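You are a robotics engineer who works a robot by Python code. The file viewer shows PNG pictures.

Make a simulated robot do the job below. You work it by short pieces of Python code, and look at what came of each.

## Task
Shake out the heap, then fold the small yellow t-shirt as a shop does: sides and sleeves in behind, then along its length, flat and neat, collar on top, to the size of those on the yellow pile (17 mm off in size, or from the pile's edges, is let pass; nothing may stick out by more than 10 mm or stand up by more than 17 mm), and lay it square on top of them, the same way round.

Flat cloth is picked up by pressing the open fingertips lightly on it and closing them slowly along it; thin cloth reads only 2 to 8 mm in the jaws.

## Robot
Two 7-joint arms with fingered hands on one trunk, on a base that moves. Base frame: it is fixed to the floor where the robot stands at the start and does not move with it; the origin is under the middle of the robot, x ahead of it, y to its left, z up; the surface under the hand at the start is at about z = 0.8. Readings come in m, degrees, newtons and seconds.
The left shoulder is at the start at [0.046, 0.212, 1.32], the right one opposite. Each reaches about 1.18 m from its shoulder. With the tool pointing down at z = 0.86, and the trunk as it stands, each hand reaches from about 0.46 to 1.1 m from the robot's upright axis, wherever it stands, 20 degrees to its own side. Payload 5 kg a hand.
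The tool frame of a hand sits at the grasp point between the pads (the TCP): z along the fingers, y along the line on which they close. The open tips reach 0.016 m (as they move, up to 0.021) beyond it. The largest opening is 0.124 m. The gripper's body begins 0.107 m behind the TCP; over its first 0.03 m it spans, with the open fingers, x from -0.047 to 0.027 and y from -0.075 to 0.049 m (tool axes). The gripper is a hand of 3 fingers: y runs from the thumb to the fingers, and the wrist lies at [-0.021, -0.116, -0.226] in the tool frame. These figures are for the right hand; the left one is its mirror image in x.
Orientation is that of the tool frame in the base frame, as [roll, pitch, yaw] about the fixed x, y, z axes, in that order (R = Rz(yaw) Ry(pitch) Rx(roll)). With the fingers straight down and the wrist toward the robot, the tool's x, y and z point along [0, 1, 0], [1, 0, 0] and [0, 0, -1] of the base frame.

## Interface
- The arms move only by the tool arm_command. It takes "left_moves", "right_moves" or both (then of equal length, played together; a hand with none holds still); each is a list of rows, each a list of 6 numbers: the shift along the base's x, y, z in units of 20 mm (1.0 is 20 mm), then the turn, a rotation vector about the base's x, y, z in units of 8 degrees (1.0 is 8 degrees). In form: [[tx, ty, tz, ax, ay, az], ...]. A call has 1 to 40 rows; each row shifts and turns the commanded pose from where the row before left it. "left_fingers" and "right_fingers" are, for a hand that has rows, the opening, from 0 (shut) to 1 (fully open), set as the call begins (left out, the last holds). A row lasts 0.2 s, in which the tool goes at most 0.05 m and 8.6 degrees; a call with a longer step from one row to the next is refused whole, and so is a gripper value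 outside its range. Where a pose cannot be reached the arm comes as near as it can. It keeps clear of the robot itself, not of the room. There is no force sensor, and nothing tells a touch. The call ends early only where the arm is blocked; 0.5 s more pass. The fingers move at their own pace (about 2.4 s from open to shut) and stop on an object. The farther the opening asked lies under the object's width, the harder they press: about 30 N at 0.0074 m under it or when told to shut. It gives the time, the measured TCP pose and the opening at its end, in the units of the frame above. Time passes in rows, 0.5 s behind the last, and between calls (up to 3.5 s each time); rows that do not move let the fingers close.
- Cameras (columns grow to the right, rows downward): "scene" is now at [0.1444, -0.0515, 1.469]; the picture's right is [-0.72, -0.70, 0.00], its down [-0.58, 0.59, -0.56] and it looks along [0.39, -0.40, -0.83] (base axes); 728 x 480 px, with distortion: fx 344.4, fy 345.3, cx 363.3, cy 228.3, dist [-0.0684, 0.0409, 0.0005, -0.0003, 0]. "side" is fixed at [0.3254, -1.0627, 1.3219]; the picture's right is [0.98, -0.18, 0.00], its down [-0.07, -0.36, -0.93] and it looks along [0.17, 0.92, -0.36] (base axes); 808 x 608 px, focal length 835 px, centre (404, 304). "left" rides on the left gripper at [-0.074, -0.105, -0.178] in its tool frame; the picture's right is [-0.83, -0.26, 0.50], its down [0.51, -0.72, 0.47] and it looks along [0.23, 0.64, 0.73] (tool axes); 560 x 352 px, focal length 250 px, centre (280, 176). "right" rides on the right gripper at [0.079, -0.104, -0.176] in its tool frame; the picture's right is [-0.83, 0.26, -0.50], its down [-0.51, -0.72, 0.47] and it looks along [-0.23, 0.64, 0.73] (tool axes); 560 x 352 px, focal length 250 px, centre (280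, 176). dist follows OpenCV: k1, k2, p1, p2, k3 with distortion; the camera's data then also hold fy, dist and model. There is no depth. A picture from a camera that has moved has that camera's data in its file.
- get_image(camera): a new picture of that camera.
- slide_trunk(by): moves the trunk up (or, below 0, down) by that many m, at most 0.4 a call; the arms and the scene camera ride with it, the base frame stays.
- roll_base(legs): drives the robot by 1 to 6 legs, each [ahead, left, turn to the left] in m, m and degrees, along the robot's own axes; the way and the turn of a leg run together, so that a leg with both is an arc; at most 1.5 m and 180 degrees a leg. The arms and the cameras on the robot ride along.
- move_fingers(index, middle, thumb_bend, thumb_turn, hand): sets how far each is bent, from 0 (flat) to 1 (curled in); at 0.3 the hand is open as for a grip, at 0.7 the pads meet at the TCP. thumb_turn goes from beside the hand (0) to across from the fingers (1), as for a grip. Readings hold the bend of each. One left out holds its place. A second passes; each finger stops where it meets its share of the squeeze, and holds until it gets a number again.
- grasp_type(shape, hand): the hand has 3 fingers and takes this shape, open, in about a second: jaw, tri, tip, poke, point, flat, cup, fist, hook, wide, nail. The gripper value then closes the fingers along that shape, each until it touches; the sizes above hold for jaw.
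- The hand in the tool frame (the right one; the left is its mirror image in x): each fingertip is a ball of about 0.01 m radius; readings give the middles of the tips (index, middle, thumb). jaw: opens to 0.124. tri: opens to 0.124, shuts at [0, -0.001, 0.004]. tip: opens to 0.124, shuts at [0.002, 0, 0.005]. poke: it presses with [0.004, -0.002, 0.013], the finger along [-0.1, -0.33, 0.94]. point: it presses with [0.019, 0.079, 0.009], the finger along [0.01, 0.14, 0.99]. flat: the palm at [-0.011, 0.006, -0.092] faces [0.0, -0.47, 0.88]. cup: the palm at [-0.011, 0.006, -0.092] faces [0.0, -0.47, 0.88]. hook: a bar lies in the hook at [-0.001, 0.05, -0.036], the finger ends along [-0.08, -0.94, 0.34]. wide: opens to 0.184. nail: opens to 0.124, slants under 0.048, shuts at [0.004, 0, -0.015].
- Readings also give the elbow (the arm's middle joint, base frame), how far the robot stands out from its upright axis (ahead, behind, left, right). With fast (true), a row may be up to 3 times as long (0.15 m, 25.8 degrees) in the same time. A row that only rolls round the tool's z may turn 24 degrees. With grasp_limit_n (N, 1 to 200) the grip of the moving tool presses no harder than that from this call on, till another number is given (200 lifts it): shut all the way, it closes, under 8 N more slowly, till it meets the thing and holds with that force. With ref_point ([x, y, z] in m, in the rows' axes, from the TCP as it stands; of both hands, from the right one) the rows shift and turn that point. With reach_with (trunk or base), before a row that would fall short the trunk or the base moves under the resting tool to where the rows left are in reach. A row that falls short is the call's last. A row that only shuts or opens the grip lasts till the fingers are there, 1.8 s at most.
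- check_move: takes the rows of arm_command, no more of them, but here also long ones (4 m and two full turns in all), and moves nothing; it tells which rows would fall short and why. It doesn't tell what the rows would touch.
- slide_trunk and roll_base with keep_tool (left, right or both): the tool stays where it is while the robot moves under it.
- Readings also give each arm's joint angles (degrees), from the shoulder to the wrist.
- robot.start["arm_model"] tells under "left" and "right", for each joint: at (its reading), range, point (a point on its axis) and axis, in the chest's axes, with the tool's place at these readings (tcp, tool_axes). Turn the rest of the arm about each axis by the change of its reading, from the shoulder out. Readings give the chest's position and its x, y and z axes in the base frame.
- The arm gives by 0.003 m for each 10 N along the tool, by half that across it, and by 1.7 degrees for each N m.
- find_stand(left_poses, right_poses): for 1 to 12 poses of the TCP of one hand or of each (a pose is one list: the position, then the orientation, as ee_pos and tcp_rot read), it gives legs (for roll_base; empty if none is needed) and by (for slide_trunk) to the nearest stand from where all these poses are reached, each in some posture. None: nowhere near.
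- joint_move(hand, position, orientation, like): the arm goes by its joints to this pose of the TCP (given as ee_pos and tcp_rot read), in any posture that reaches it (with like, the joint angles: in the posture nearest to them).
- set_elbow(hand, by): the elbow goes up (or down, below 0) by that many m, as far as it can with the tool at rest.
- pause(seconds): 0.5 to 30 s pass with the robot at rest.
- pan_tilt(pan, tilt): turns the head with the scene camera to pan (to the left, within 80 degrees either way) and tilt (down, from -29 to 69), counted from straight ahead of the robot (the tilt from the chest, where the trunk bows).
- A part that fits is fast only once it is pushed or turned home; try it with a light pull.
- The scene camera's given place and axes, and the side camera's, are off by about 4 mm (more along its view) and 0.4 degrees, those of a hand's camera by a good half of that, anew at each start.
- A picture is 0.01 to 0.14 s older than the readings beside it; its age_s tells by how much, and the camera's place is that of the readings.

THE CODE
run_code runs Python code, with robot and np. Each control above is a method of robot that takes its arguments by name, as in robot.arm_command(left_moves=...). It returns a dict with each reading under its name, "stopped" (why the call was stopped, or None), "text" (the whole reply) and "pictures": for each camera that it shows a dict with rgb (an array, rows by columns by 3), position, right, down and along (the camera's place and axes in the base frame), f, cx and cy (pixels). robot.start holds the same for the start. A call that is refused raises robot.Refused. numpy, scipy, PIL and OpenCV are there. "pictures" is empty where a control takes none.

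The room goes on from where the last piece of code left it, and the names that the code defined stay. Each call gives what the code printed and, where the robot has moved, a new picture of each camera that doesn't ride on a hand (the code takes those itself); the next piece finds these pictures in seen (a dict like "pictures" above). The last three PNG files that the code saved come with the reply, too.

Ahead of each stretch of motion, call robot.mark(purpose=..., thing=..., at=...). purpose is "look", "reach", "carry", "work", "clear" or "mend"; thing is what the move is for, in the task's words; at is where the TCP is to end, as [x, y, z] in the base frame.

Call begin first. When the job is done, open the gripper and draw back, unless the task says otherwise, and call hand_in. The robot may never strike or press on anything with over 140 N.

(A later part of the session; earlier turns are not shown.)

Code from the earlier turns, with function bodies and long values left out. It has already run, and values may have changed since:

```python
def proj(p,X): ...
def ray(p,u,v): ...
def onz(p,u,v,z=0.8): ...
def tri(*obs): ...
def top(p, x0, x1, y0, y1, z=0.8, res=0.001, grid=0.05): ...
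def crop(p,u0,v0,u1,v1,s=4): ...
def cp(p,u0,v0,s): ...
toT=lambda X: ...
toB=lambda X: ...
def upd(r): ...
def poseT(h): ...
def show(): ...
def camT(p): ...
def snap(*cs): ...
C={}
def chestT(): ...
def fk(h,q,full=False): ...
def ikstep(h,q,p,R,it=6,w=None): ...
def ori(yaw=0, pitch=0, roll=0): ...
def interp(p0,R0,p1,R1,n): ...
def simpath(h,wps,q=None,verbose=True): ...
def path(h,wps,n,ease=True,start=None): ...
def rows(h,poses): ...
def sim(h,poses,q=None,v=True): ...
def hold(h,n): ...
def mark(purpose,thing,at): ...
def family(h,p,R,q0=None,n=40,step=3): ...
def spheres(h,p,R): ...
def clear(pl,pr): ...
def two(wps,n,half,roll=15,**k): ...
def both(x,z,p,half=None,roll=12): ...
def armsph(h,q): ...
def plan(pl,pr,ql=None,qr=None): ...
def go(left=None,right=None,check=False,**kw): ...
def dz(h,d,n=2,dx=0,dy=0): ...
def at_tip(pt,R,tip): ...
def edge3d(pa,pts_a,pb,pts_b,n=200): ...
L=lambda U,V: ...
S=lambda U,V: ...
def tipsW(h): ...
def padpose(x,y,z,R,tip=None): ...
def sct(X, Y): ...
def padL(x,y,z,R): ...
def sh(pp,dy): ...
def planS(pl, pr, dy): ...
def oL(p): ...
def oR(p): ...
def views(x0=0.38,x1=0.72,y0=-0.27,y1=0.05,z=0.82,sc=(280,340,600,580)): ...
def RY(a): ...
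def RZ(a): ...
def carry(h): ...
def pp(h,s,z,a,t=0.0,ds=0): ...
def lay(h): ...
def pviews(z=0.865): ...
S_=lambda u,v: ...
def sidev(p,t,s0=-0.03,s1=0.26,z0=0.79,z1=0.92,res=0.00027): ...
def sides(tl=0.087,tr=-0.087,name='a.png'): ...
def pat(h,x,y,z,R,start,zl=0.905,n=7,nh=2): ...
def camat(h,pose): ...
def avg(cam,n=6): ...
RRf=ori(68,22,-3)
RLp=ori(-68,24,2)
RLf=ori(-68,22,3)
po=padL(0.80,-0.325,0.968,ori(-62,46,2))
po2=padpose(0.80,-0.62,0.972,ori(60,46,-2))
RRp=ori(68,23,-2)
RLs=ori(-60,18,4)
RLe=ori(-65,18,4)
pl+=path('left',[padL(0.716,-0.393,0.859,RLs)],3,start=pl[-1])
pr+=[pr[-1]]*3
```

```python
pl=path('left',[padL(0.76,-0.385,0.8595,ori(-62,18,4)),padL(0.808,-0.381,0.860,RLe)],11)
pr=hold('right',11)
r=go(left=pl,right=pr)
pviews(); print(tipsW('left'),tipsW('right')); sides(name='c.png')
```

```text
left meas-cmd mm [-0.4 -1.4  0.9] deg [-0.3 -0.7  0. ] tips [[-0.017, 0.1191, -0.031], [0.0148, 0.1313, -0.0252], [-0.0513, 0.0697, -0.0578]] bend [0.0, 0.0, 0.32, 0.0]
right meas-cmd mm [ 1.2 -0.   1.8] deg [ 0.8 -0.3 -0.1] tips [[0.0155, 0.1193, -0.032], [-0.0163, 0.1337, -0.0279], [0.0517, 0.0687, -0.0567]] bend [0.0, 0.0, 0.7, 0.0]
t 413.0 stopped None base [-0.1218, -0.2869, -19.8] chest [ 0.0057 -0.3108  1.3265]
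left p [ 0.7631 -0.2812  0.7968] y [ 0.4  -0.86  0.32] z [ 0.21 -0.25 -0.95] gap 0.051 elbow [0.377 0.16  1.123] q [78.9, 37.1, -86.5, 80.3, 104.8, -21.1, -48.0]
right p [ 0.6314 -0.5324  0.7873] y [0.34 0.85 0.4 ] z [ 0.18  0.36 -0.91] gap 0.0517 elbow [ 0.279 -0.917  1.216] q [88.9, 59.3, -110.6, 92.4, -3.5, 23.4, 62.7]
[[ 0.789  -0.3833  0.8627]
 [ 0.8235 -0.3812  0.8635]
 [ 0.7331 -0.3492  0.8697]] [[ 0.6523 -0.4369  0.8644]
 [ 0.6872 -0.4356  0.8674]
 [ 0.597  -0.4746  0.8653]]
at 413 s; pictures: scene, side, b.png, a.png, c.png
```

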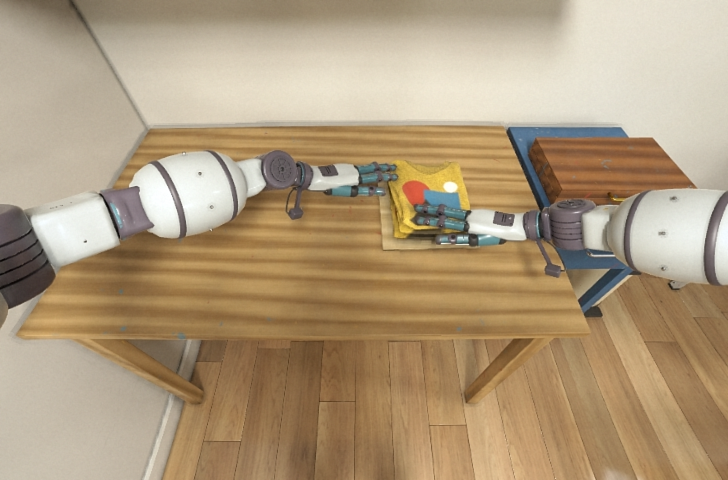

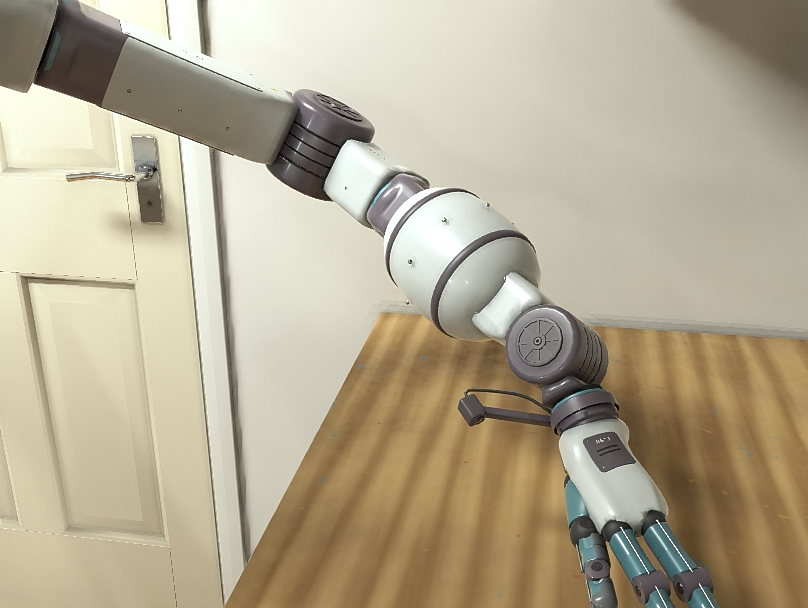

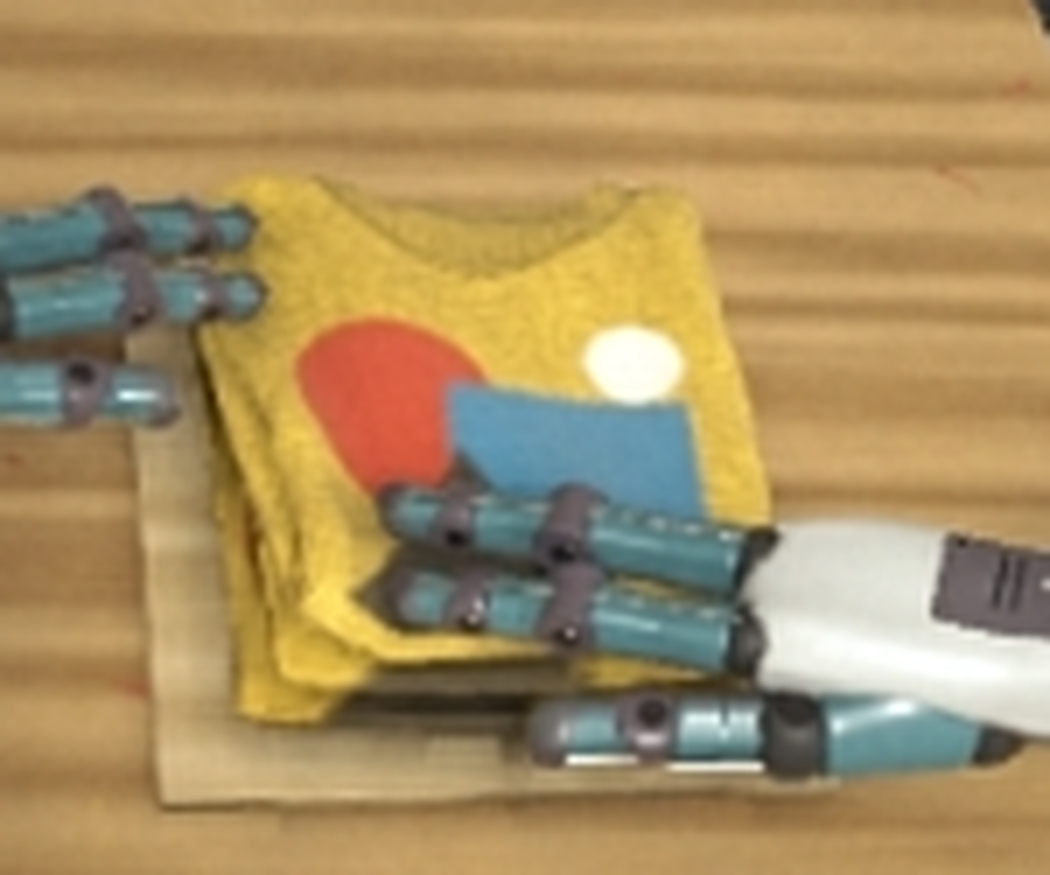

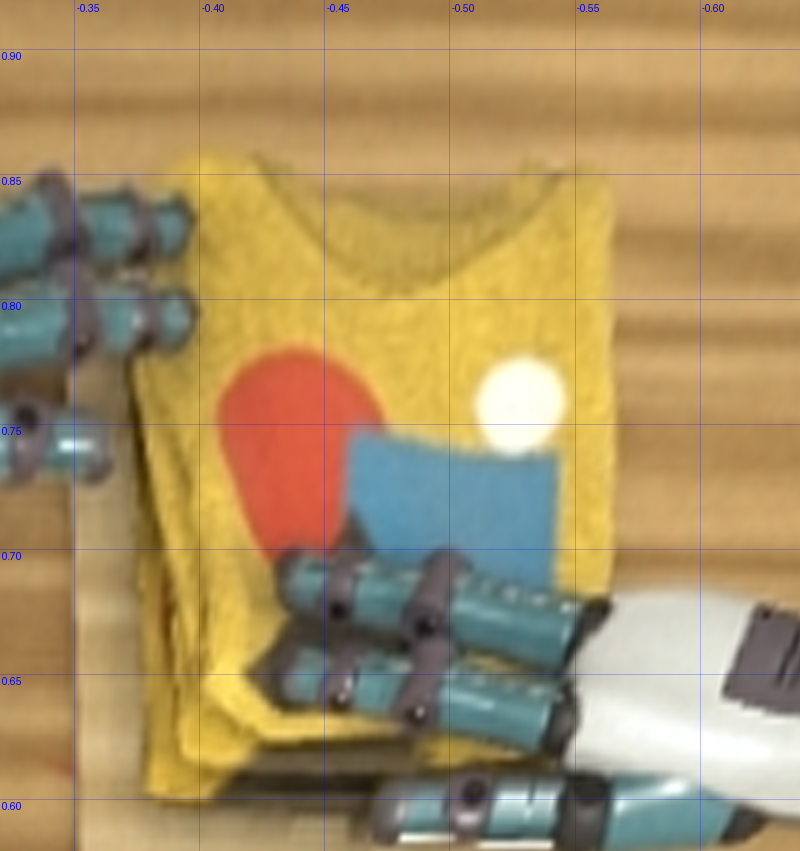

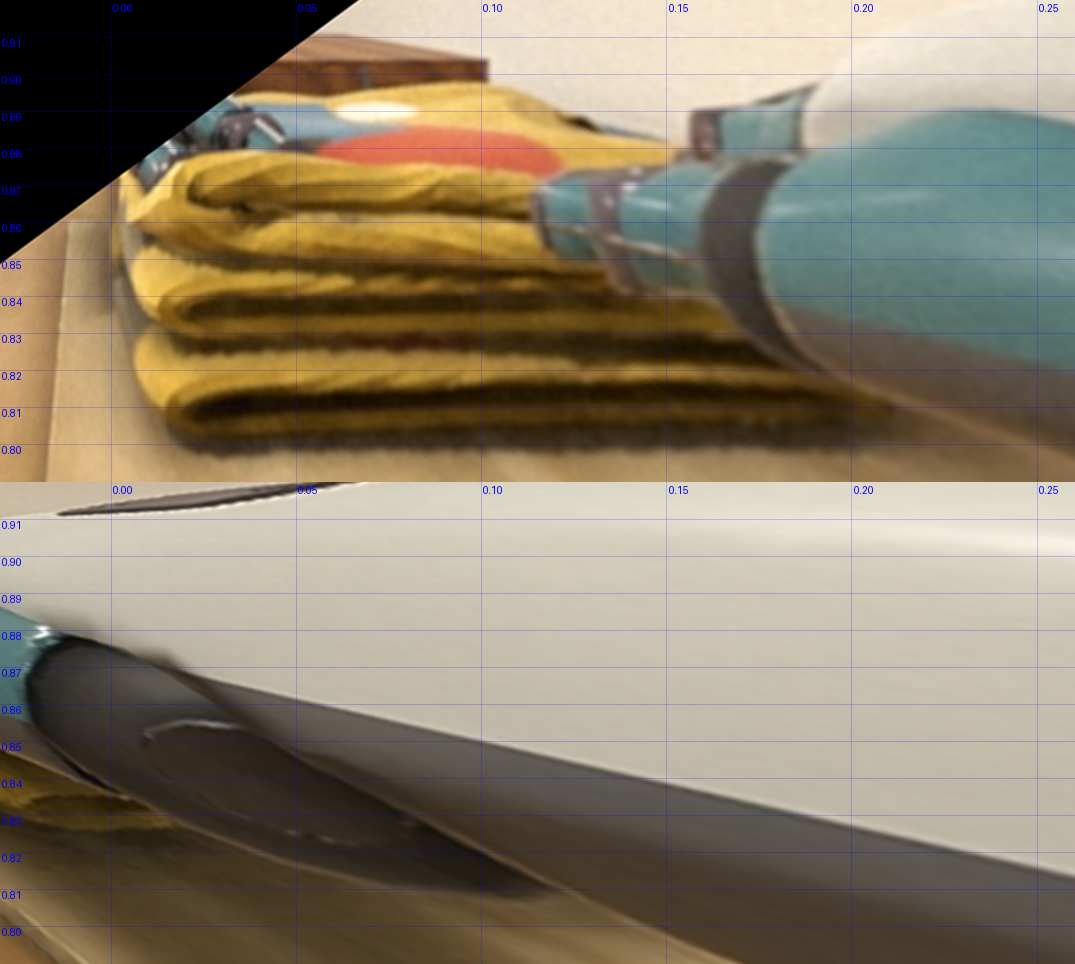

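```python
po=padL(0.80,-0.325,0.968,ori(-62,46,2)); po2=padpose(0.80,-0.62,0.972,ori(60,46,-2))
pl=path('left',[padL(0.808,-0.378,0.893,ori(-65,23,3)),po],12); pr=path('right',[padpose(0.669,-0.44,0.897,ori(68,26,-2)),po2],12); plan(pl,pr)
mark('clear','small yellow t-shirt',po[0])
r=go(left=pl,right=pr)
for c in ('scene','left','right'): avg(c,4)
top(C['scene'],0.58,0.92,-0.64,-0.32,0.865,0.0004).save('a.png'); sides(name='c.png'); crop(C['scene'],375,150,485,250,10).save('b.png')
print(C['left']['position'],C['right']['position'])
```

```text
arm-arm 0.213  maxY 0.237 elbowY 0.172 table 0.061 under shelf z 0.98 err 0.0000 q6 -30 
   ql [ 53.  35. -48.  80. 133. -30. -90.] qr [ 79.  56. -93.  61.  14.  55.  54.] elbows [0.28 0.15 1.  ] [ 0.28 -0.9   1.17]
left meas-cmd mm [ 1.4 -0.4 -0.5] deg [ 0.1 -0.3  0.5] tips [[-0.0171, 0.1179, -0.0296], [0.0148, 0.1313, -0.0243], [-0.0513, 0.0697, -0.0578]] bend [0.0, 0.0, 0.32, 0.0]
right meas-cmd mm [ 0.9  0.1 -0.2] deg [ 0.  -0.1  0. ] tips [[0.0157, 0.1195, -0.0304], [-0.0152, 0.1311, -0.0237], [0.0517, 0.0687, -0.0567]] bend [0.0, 0.0, 0.7, 0.0]
t 415.9 stopped None base [-0.1218, -0.2869, -19.8] chest [ 0.0065 -0.3111  1.3263]
left p [ 0.771  -0.2652  0.859 ] y [ 0.33 -0.61  0.72] z [ 0.38 -0.61 -0.69] gap 0.051 elbow [0.274 0.151 0.994] q [52.5, 34.6, -47.2, 80.0, 131.8, -29.9, -89.6]
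right p [ 0.7684 -0.6789  0.8633] y [0.35 0.6  0.72] z [ 0.39  0.61 -0.69] gap 0.0512 elbow [ 0.282 -0.9    1.172] q [78.9, 56.1, -92.8, 61.1, 13.9, 54.8, 54.0]
[ 0.601  -0.1267  0.9036] [ 0.585  -0.808   0.9174]
at 416 s; pictures: scene, side, a.png, c.png, b.png
```

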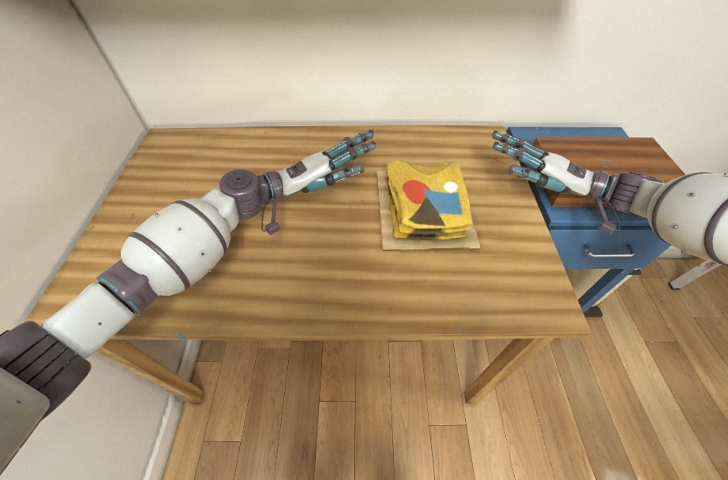

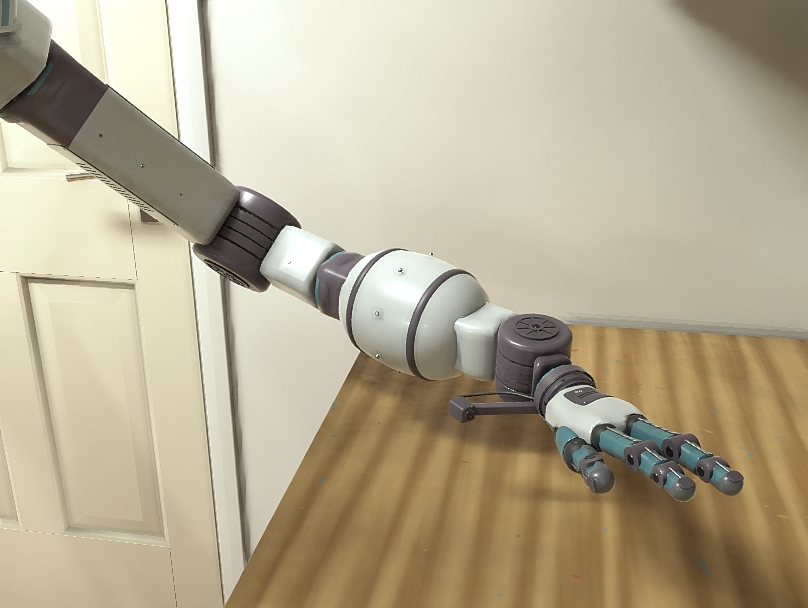

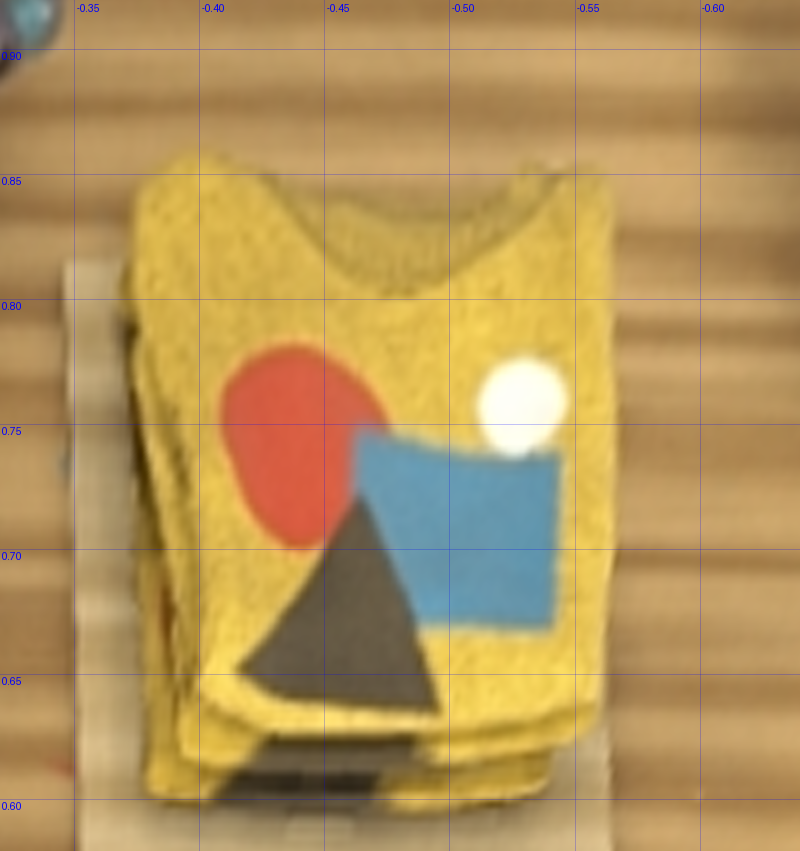

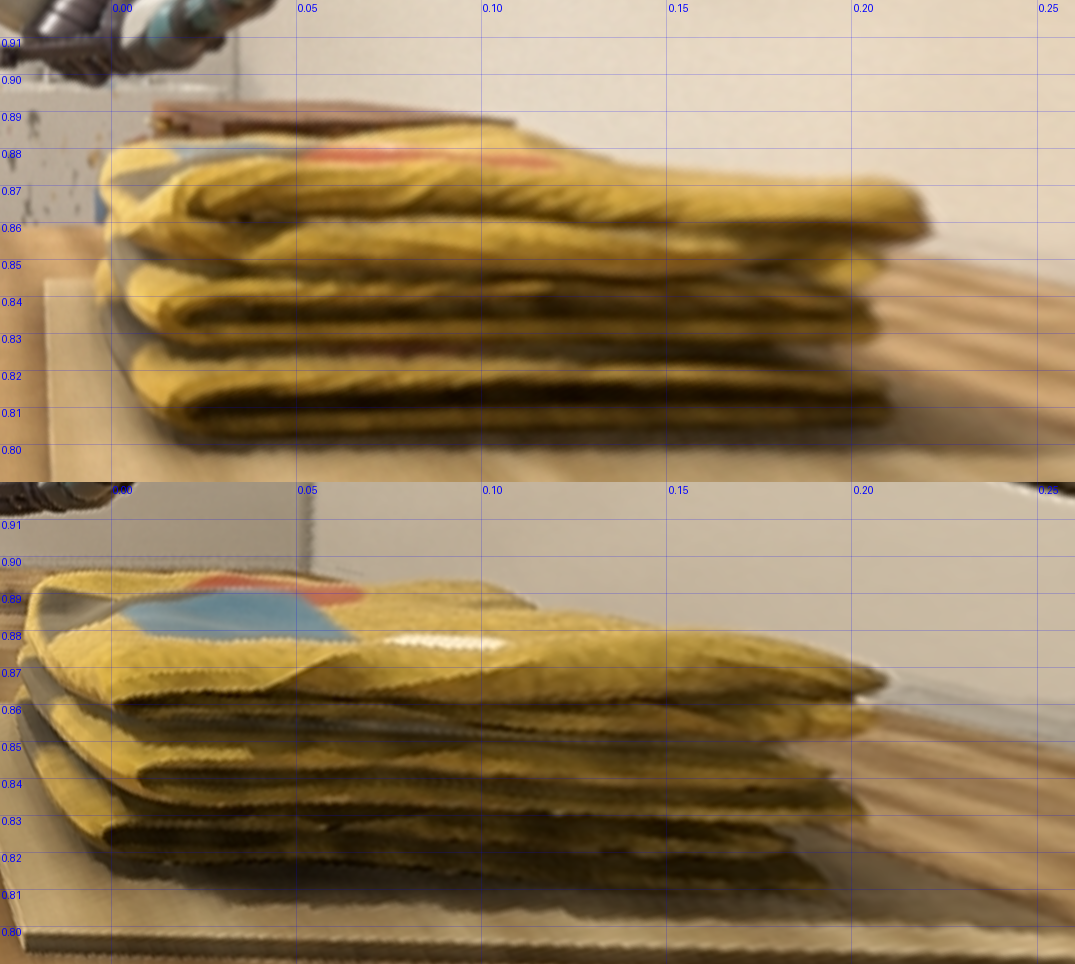

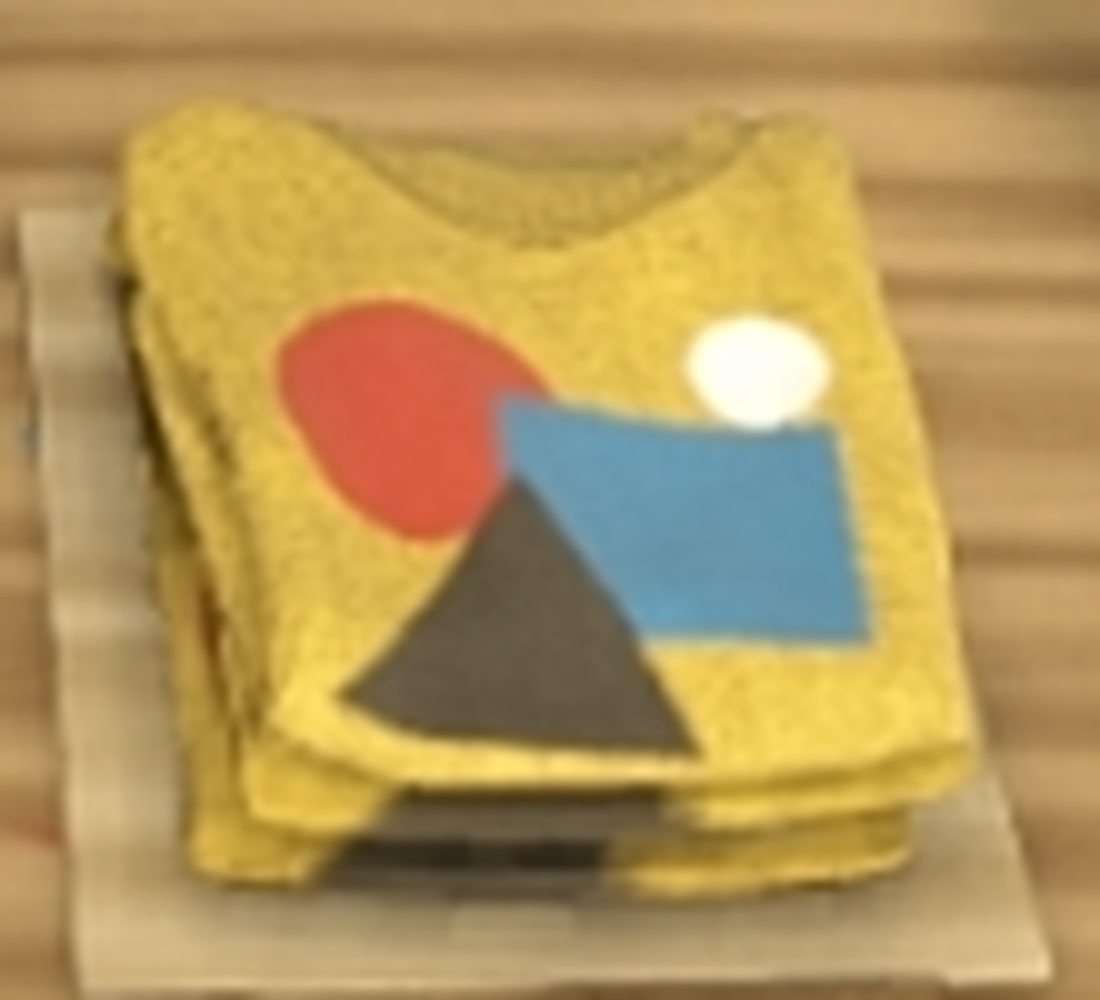

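```python
PC2=[(0.635,-0.39,0.87),(0.645,-0.565,0.87),(0.86,-0.56,0.86),(0.86,-0.37,0.86),(0.87,-0.42,0.85)]
for x,y,z,yw,pt in [(0.90,-0.52,0.97,70,15),(0.92,-0.50,0.98,65,10),(0.93,-0.50,0.97,72,8),(0.93,-0.47,0.99,60,5)]:
    po2=padpose(x,y,z,ori(yw,pt,-2)); c=camat('right',po2); print(x,y,z,yw,pt,c['position'].round(3),proj(c,PC2).round(0).tolist())
    pl=path('left',[padL(0.812,-0.335,0.858,ori(-68,22,3))],10); pr=path('right',[po2],10); plan(pl,pr)
```

```text
0.9 -0.52 0.97 70 15 [ 0.733 -0.735  1.052] [[61.0, 27.0], [-30.0, 122.0], [246.0, 203.0], [237.0, 111.0], [241.0, 137.0]]
arm-arm 0.341  maxY 0.232 elbowY 0.167 table 0.050 under shelf z 1.18 err 0.0000 q6 -33 
   ql [ 69.  37. -71.  74. 116. -33. -69.] qr [ 104.   40. -116.   50.  -14.   53.   84.] elbows [0.34 0.16 1.08] [ 0.41 -0.81  1.27]
0.92 -0.5 0.98 65 10 [ 0.738 -0.692  1.084] [[12.0, 34.0], [-87.0, 179.0], [231.0, 220.0], [221.0, 110.0], [226.0, 139.0]]
arm-arm 0.329  maxY 0.232 elbowY 0.167 table 0.050 under shelf z 1.26 err 0.0000 q6 -33 
   ql [ 69.  37. -71.  74. 116. -33. -69.] qr [ 110.   39. -123.   56.  -17.   45.   94.] elbows [0.34 0.16 1.08] [ 0.42 -0.8   1.31]
0.93 -0.5 0.97 72 8 [ 0.774 -0.709  1.083] [[36.0, 12.0], [-87.0, 123.0], [220.0, 205.0], [229.0, 101.0], [231.0, 129.0]]
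arm-arm 0.337  maxY 0.232 elbowY 0.167 table 0.050 under shelf z 1.25 err 0.0000 q6 -33 
   ql [ 69.  37. -71.  74. 116. -33. -69.] qr [ 106.   32. -120.   40.  -17.   58.   88.] elbows [0.34 0.16 1.08] [ 0.44 -0.75  1.28]
0.93 -0.47 0.99 60 5 [ 0.737 -0.637  1.116] [[-26.0, 69.0], [-110.0, 270.0], [228.0, 249.0], [212.0, 121.0], [219.0, 153.0]]
arm-arm 0.304  maxY 0.232 elbowY 0.167 table 0.050 under shelf z 1.30 err 0.0000 q6 -33 
   ql [ 69.  37. -71.  74. 116. -33. -69.] qr [ 118.   37. -132.   63.  -19.   37.  105.] elbows [0.34 0.16 1.08] [ 0.42 -0.79  1.36]
at 416 s; pictures: none, as the robot has not moved
```

```python
RLf=ori(-68,22,3)
po2=padpose(0.90,-0.52,0.97,ori(70,15,-2))
pl=path('left',[padL(0.812,-0.338,0.856,RLf)],10); pr=path('right',[po2],10); plan(pl,pr)
mark('reach','small yellow t-shirt',pl[-1][0])
r=go(left=pl,right=pr)
for c in ('scene','right'): avg(c,4)
crop(C['right'],0,0,320,260,3).save('a.png')
top(C['right'],0.58,0.92,-0.64,-0.32,0.86,0.0004).save('b.png')
crop(C['right'],170,80,290,230,7).save('c.png'); print(C['right']['position'])
```

```text
arm-arm 0.339  maxY 0.231 elbowY 0.166 table 0.048 under shelf z 1.18 err 0.0000 q6 -32 
   ql [ 69.  37. -71.  74. 115. -32. -69.] qr [ 104.   40. -116.   50.  -14.   53.   84.] elbows [0.35 0.16 1.07] [ 0.41 -0.81  1.27]
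left meas-cmd mm [ 0.7 -0.6 -0.7] deg [ 0.1 -0.3  0.3] tips [[-0.0171, 0.1179, -0.0296], [0.0148, 0.1313, -0.0243], [-0.0513, 0.0697, -0.0578]] bend [0.0, 0.0, 0.32, 0.0]
right meas-cmd mm [ 0.6  1.  -0.1] deg [0.1 0.3 0.2] tips [[0.0157, 0.1195, -0.0304], [-0.0152, 0.1311, -0.0237], [0.0517, 0.0687, -0.0567]] bend [0.0, 0.0, 0.7, 0.0]
t 418.4 stopped None base [-0.1218, -0.2869, -19.8] chest [ 0.0068 -0.3105  1.3266]
left p [ 0.7749 -0.2399  0.7836] y [ 0.35 -0.86  0.38] z [ 0.2  -0.33 -0.93] gap 0.051 elbow [0.345 0.16  1.073] q [69.2, 36.8, -70.8, 73.7, 115.1, -32.0, -68.5]
right p [ 0.8631 -0.6263  0.9116] y [0.33 0.91 0.26] z [ 0.12  0.23 -0.97] gap 0.0512 elbow [ 0.411 -0.804  1.273] q [104.0, 39.9, -116.7, 49.5, -12.6, 53.4, 83.5]
[ 0.7216 -0.728   1.0639]
at 418 s; pictures: scene, side, a.png, b.png, c.png
```

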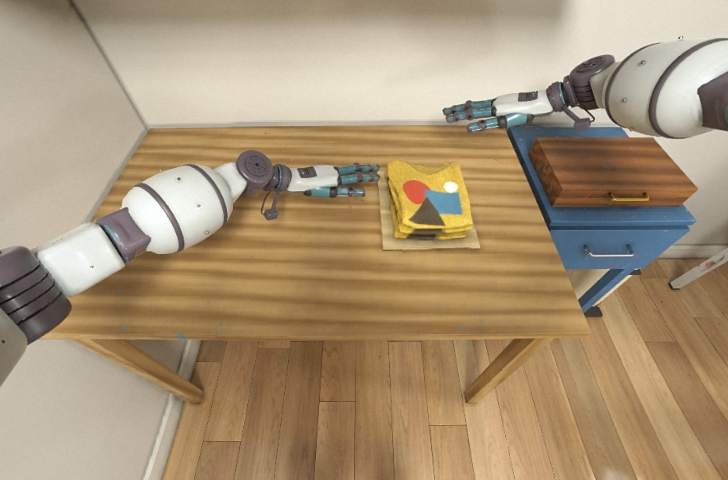

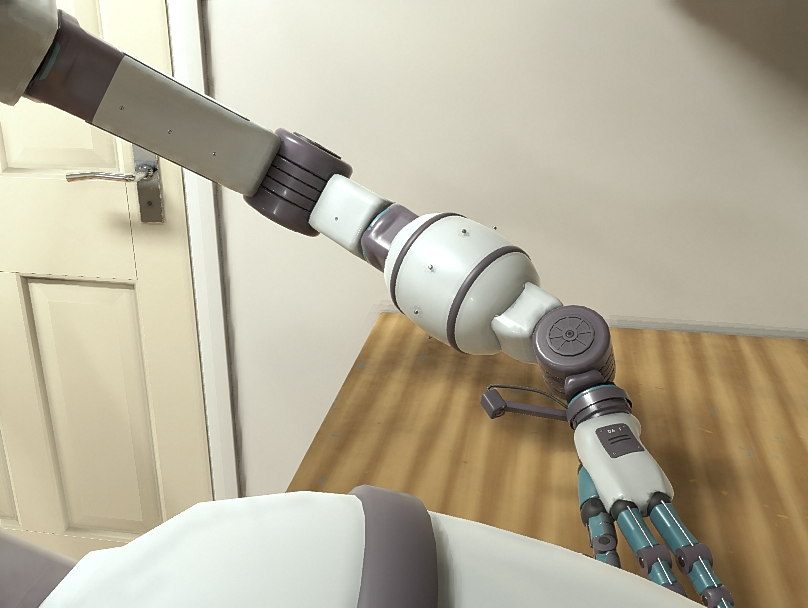

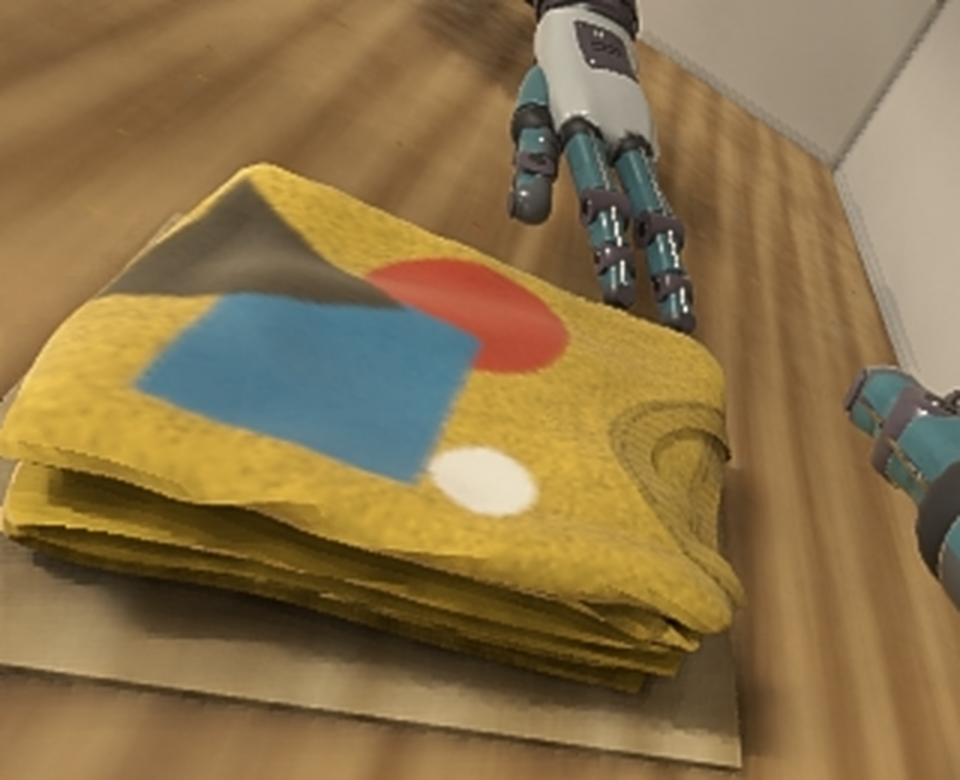

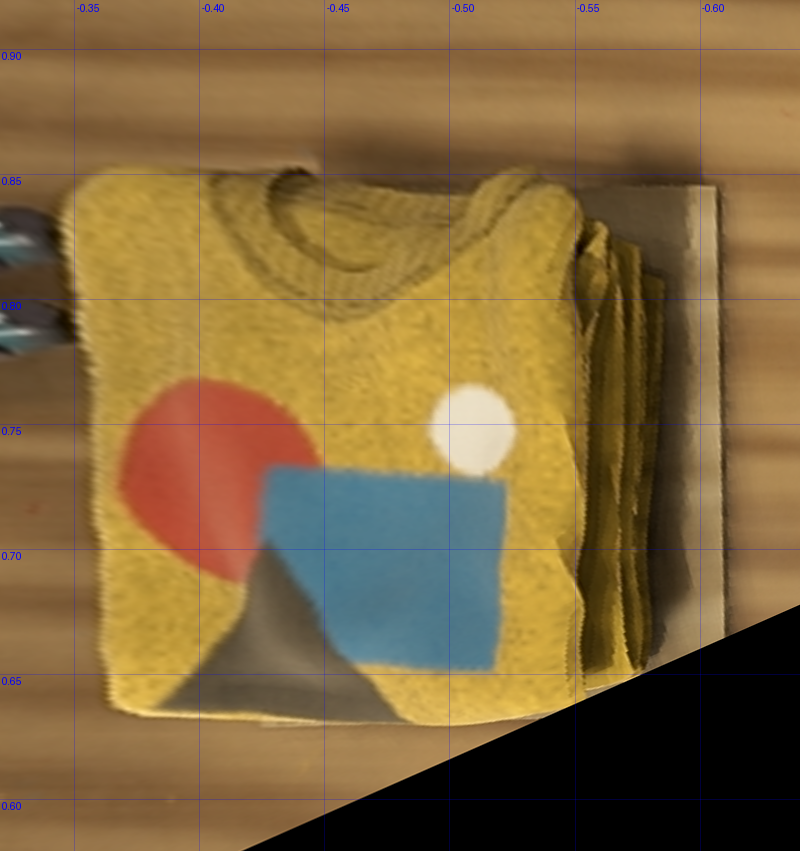

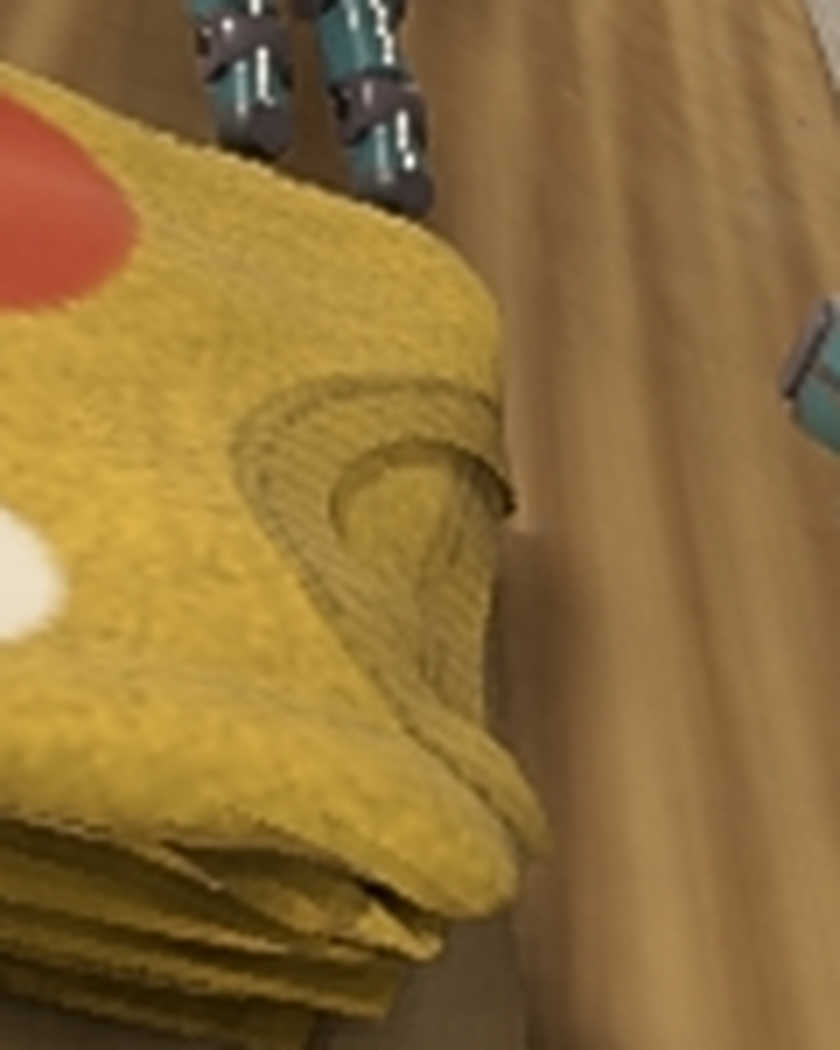

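```python
mark('work','small yellow t-shirt',padL(0.812,-0.378,0.8555,RLf)[0])
pl=path('left',[padL(0.812,-0.378,0.8555,RLf)],5); pl+=[pl[-1]]*2
r=go(left=pl)
po=padL(0.80,-0.325,0.968,ori(-62,46,2))
pl=path('left',[padL(0.812,-0.345,0.8565,RLf),padL(0.81,-0.33,0.88,ori(-67,26,3)),po],12)
mark('clear','small yellow t-shirt',po[0])
r=go(left=pl)
for c in ('scene','left','right'): avg(c,4)
top(C['scene'],0.58,0.92,-0.64,-0.32,0.865,0.0004).save('a.png'); sidev(C['left'],0.087).save('c.png'); crop(C['right'],0,30,280,260,4).save('b.png')
```

```text
left meas-cmd mm [ 0.6 -0.4 -0.2] deg [-0.1 -0.3  0.3] tips [[-0.0171, 0.1179, -0.0296], [0.0148, 0.1313, -0.0243], [-0.0513, 0.0697, -0.0578]] bend [0.0, 0.0, 0.32, 0.0]
t 419.8 stopped None base [-0.1218, -0.2869, -19.8] chest [ 0.0067 -0.3108  1.3267]
left p [ 0.7747 -0.2797  0.7836] y [ 0.35 -0.86  0.38] z [ 0.19 -0.33 -0.92] gap 0.051 elbow [0.359 0.142 1.074] q [70.8, 34.3, -73.8, 74.0, 113.0, -29.1, -64.8]
right p [ 0.863  -0.6264  0.9117] y [0.33 0.91 0.26] z [ 0.12  0.23 -0.97] gap 0.0512 elbow [ 0.411 -0.806  1.273] q [104.1, 39.9, -116.7, 49.6, -12.6, 53.4, 83.4]
left meas-cmd mm [ 0.5 -0.8 -0. ] deg [-0.  -0.1  0.1] tips [[-0.0171, 0.1179, -0.0296], [0.0148, 0.1313, -0.0243], [-0.0513, 0.0697, -0.0578]] bend [0.0, 0.0, 0.32, 0.0]
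t 422.7 stopped None base [-0.1218, -0.2869, -19.8] chest [ 0.0071 -0.3112  1.3255]
left p [ 0.7701 -0.2656  0.8595] y [ 0.33 -0.61  0.72] z [ 0.37 -0.62 -0.69] gap 0.051 elbow [0.276 0.152 0.996] q [53.1, 34.9, -47.9, 80.1, 132.6, -30.0, -89.7]
right p [ 0.8631 -0.6268  0.9116] y [0.33 0.91 0.26] z [ 0.12  0.23 -0.97] gap 0.0512 elbow [ 0.411 -0.806  1.273] q [104.3, 40.0, -116.7, 49.8, -12.7, 53.3, 83.5]
at 423 s; pictures: scene, side, a.png, c.png, b.png
```

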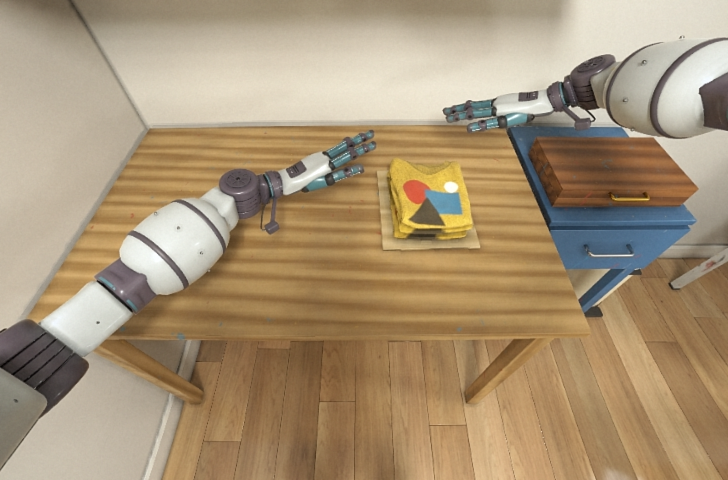

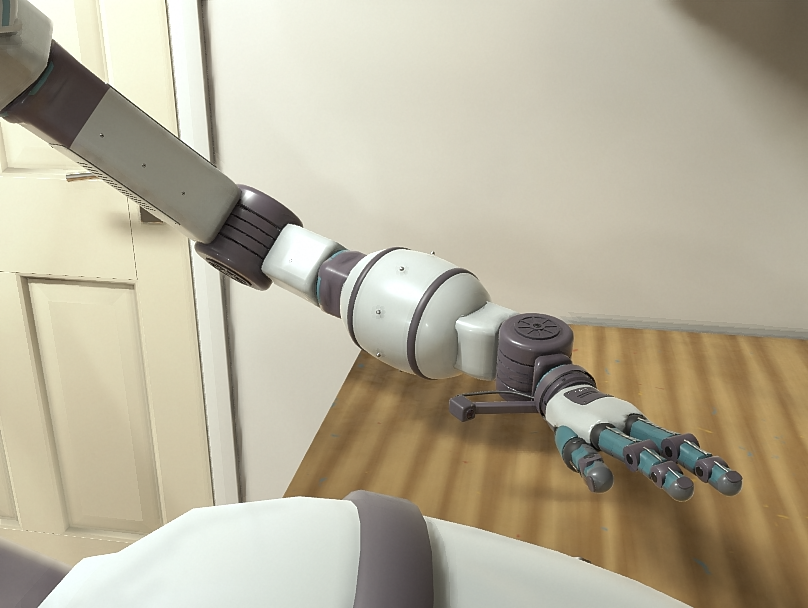

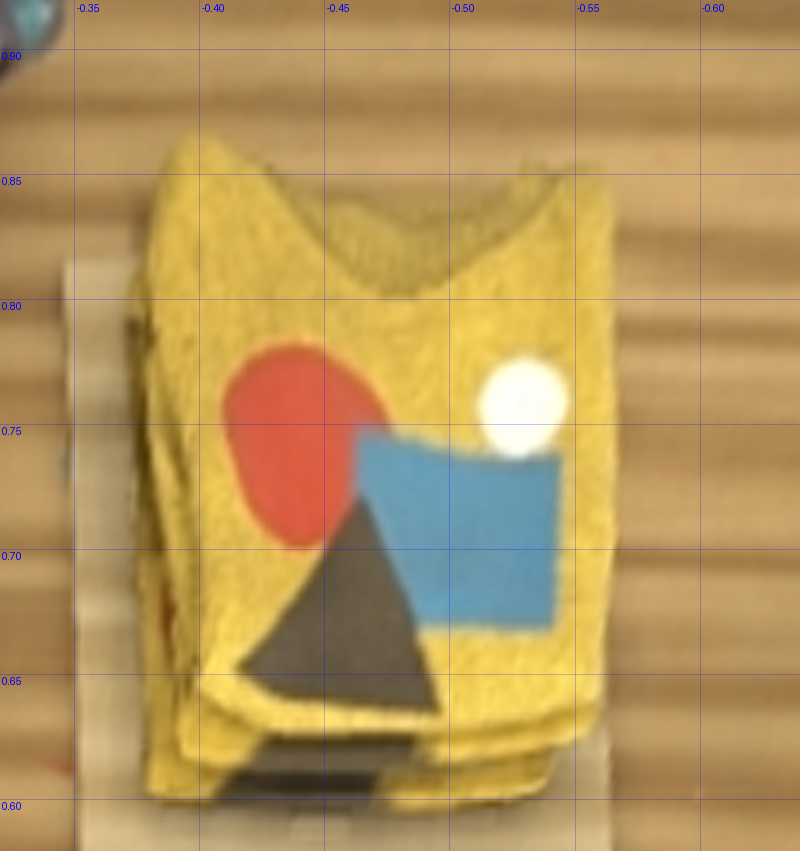

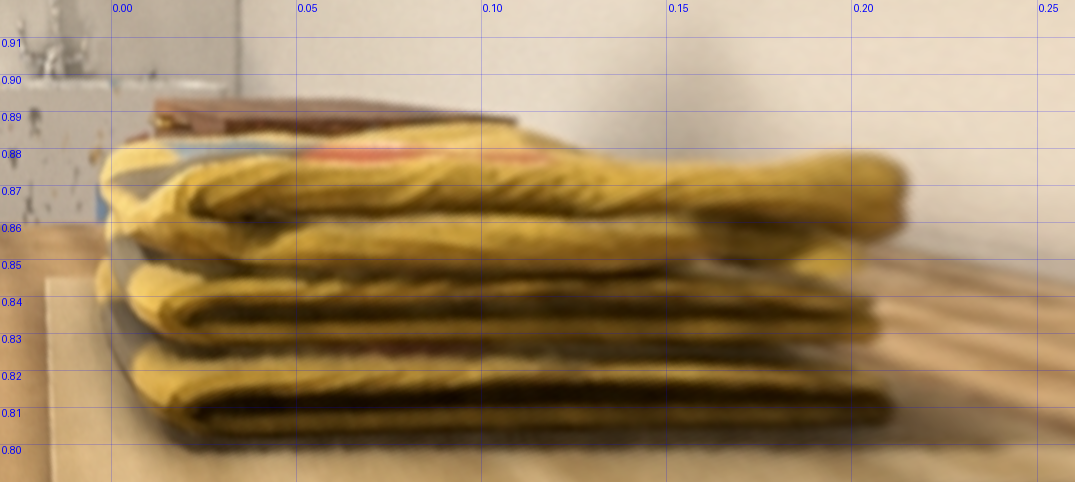

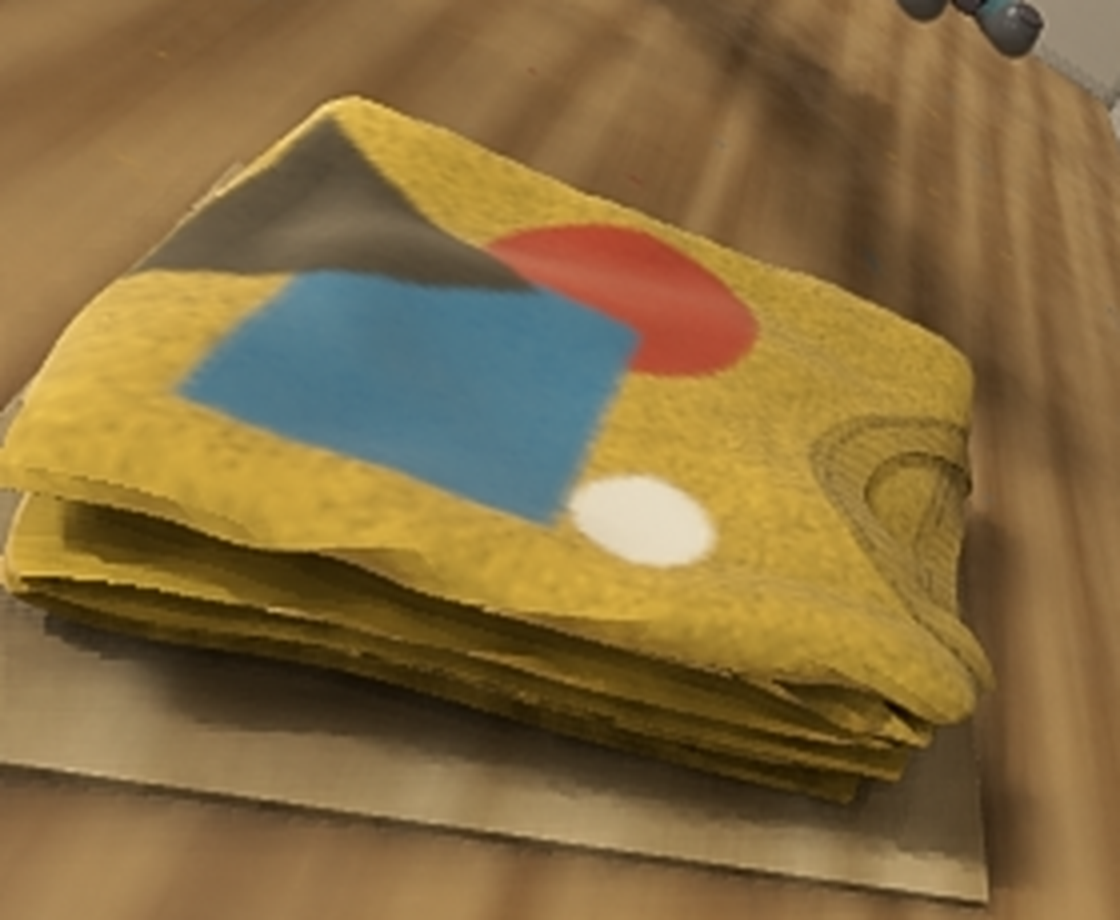

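```python
crop(C['scene'],375,150,485,250,10).save('a.png')
R_=cp(C['right'],0,30,4)
def S(x,y): 
    u,v=proj(C['scene'],[x,y,0.865]); return (C['scene'],u,v)
def Stop(U,V): return S(0.92-V*0.0004,-0.32-U*0.0004)
F={'tri BL':[R_(332,115),Stop(236,667)],'tri BR':[R_(125,273),Stop(440,717)],'tri apex':[R_(542,290),Stop(361,492)],'blue/tri':[R_(300,272),Stop(417,625)],
'blue BR':[R_(175,392),Stop(552,630)],'blue TR':[R_(552,525),Stop(563,455)],'blue TL':[R_(642,337),Stop(354,425)],'disc':[R_(643,520),Stop(523,407)],'collar tip R':[R_(990,680),Stop(530,160)]}
for k,v in F.items():
    X,e=tri(*v); print(k,X.round(4),e)
# card corner as the level check for this camera pair
print('card FR on z=0.803', onz(*R_(987,900),0.803).round(4))
show()
```

```text
tri BL [ 0.6442 -0.4119  0.8773] [array([-1.1,  0.2]), array([-0.2, -0.4])]
tri BR [ 0.633  -0.4945  0.8674] [array([-2.4,  0.5]), array([-0.4, -0.6])]
tri apex [ 0.7066 -0.4599  0.8828] [array([-0.2,  0. ]), array([-0. , -0.1])]
blue/tri [ 0.6606 -0.4832  0.8768] [array([-0.9,  0.2]), array([-0.1, -0.2])]
blue BR [ 0.6576 -0.5357  0.8779] [array([-0.9,  0.2]), array([-0.1, -0.2])]
blue TR [ 0.7267 -0.5403  0.8774] [array([-0.7,  0.3]), array([-0.1, -0.2])]
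blue TL [ 0.7338 -0.458   0.8804] [array([ 0.6, -0.3]), array([0.1, 0.3])]
disc [ 0.7462 -0.5258  0.8752] [array([ 0.6, -0.3]), array([0.1, 0.2])]
collar tip R [ 0.8534 -0.5326  0.8637] [array([ 2., -1.]), array([0.3, 1. ])]
card FR on z=0.803 [ 0.8805 -0.5714  0.803 ]
t 422.7 stopped None base [-0.1218, -0.2869, -19.8] chest [ 0.0071 -0.3112  1.3255]
left p [ 0.7701 -0.2656  0.8595] y [ 0.33 -0.61  0.72] z [ 0.37 -0.62 -0.69] gap 0.051 elbow [0.276 0.152 0.996] q [53.1, 34.9, -47.9, 80.1, 132.6, -30.0, -89.7]
right p [ 0.8631 -0.6268  0.9116] y [0.33 0.91 0.26] z [ 0.12  0.23 -0.97] gap 0.0512 elbow [ 0.411 -0.806  1.273] q [104.3, 40.0, -116.7, 49.8, -12.7, 53.3, 83.5]
at 423 s; pictures: a.png
```

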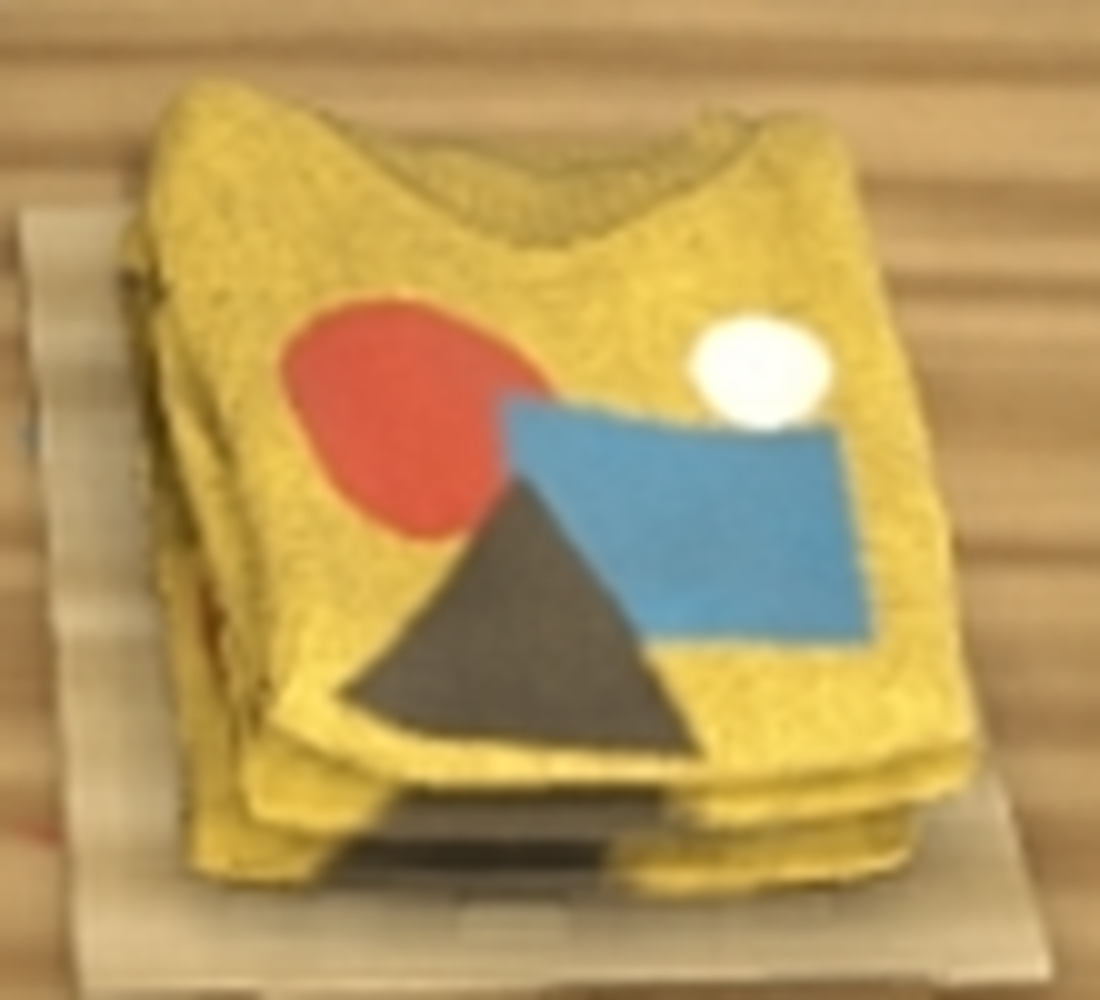

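```python
pl=path('left',[padL(0.68,-0.215,1.03,ori(-36,36,0))],11)
pr=path('right',[padpose(0.82,-0.60,1.01,ori(55,24,-1)),padpose(0.68,-0.66,1.04,ori(32,36,0))],11)
plan(pl,pr)
mark('clear','small yellow t-shirt',pr[-1][0])
r=go(left=pl,right=pr,lf=1.0,rf=1.0)
avg('scene',4); top(C['scene'],0.58,0.92,-0.64,-0.32,0.865,0.0004).save('a.png')
```

```text
arm-arm 0.337  maxY 0.393 elbowY 0.328 table 0.075 under shelf z 1.18 err 0.0000 q6 -27 
   ql [ 83.  67. -99. 123. 148.  25. -77.] qr [ 60.  87. -73. 112.  59.  12.  14.] elbows [0.22 0.33 1.22] [ 0.07 -1.    1.28]
Traceback (most recent call last):
  File "code182", line 5, in <module>
    r=go(left=pl,right=pr,lf=1.0,rf=1.0)
  File "code36", line 7, in go
    assert m<max(0.285,m0+0.003), 'left elbow would reach Y=%.3f'%m
           ^^^^^^^^^^^^^^^^^^^^^
AssertionError: left elbow would reach Y=0.328
at 423 s; pictures: none, as the robot has not moved
```

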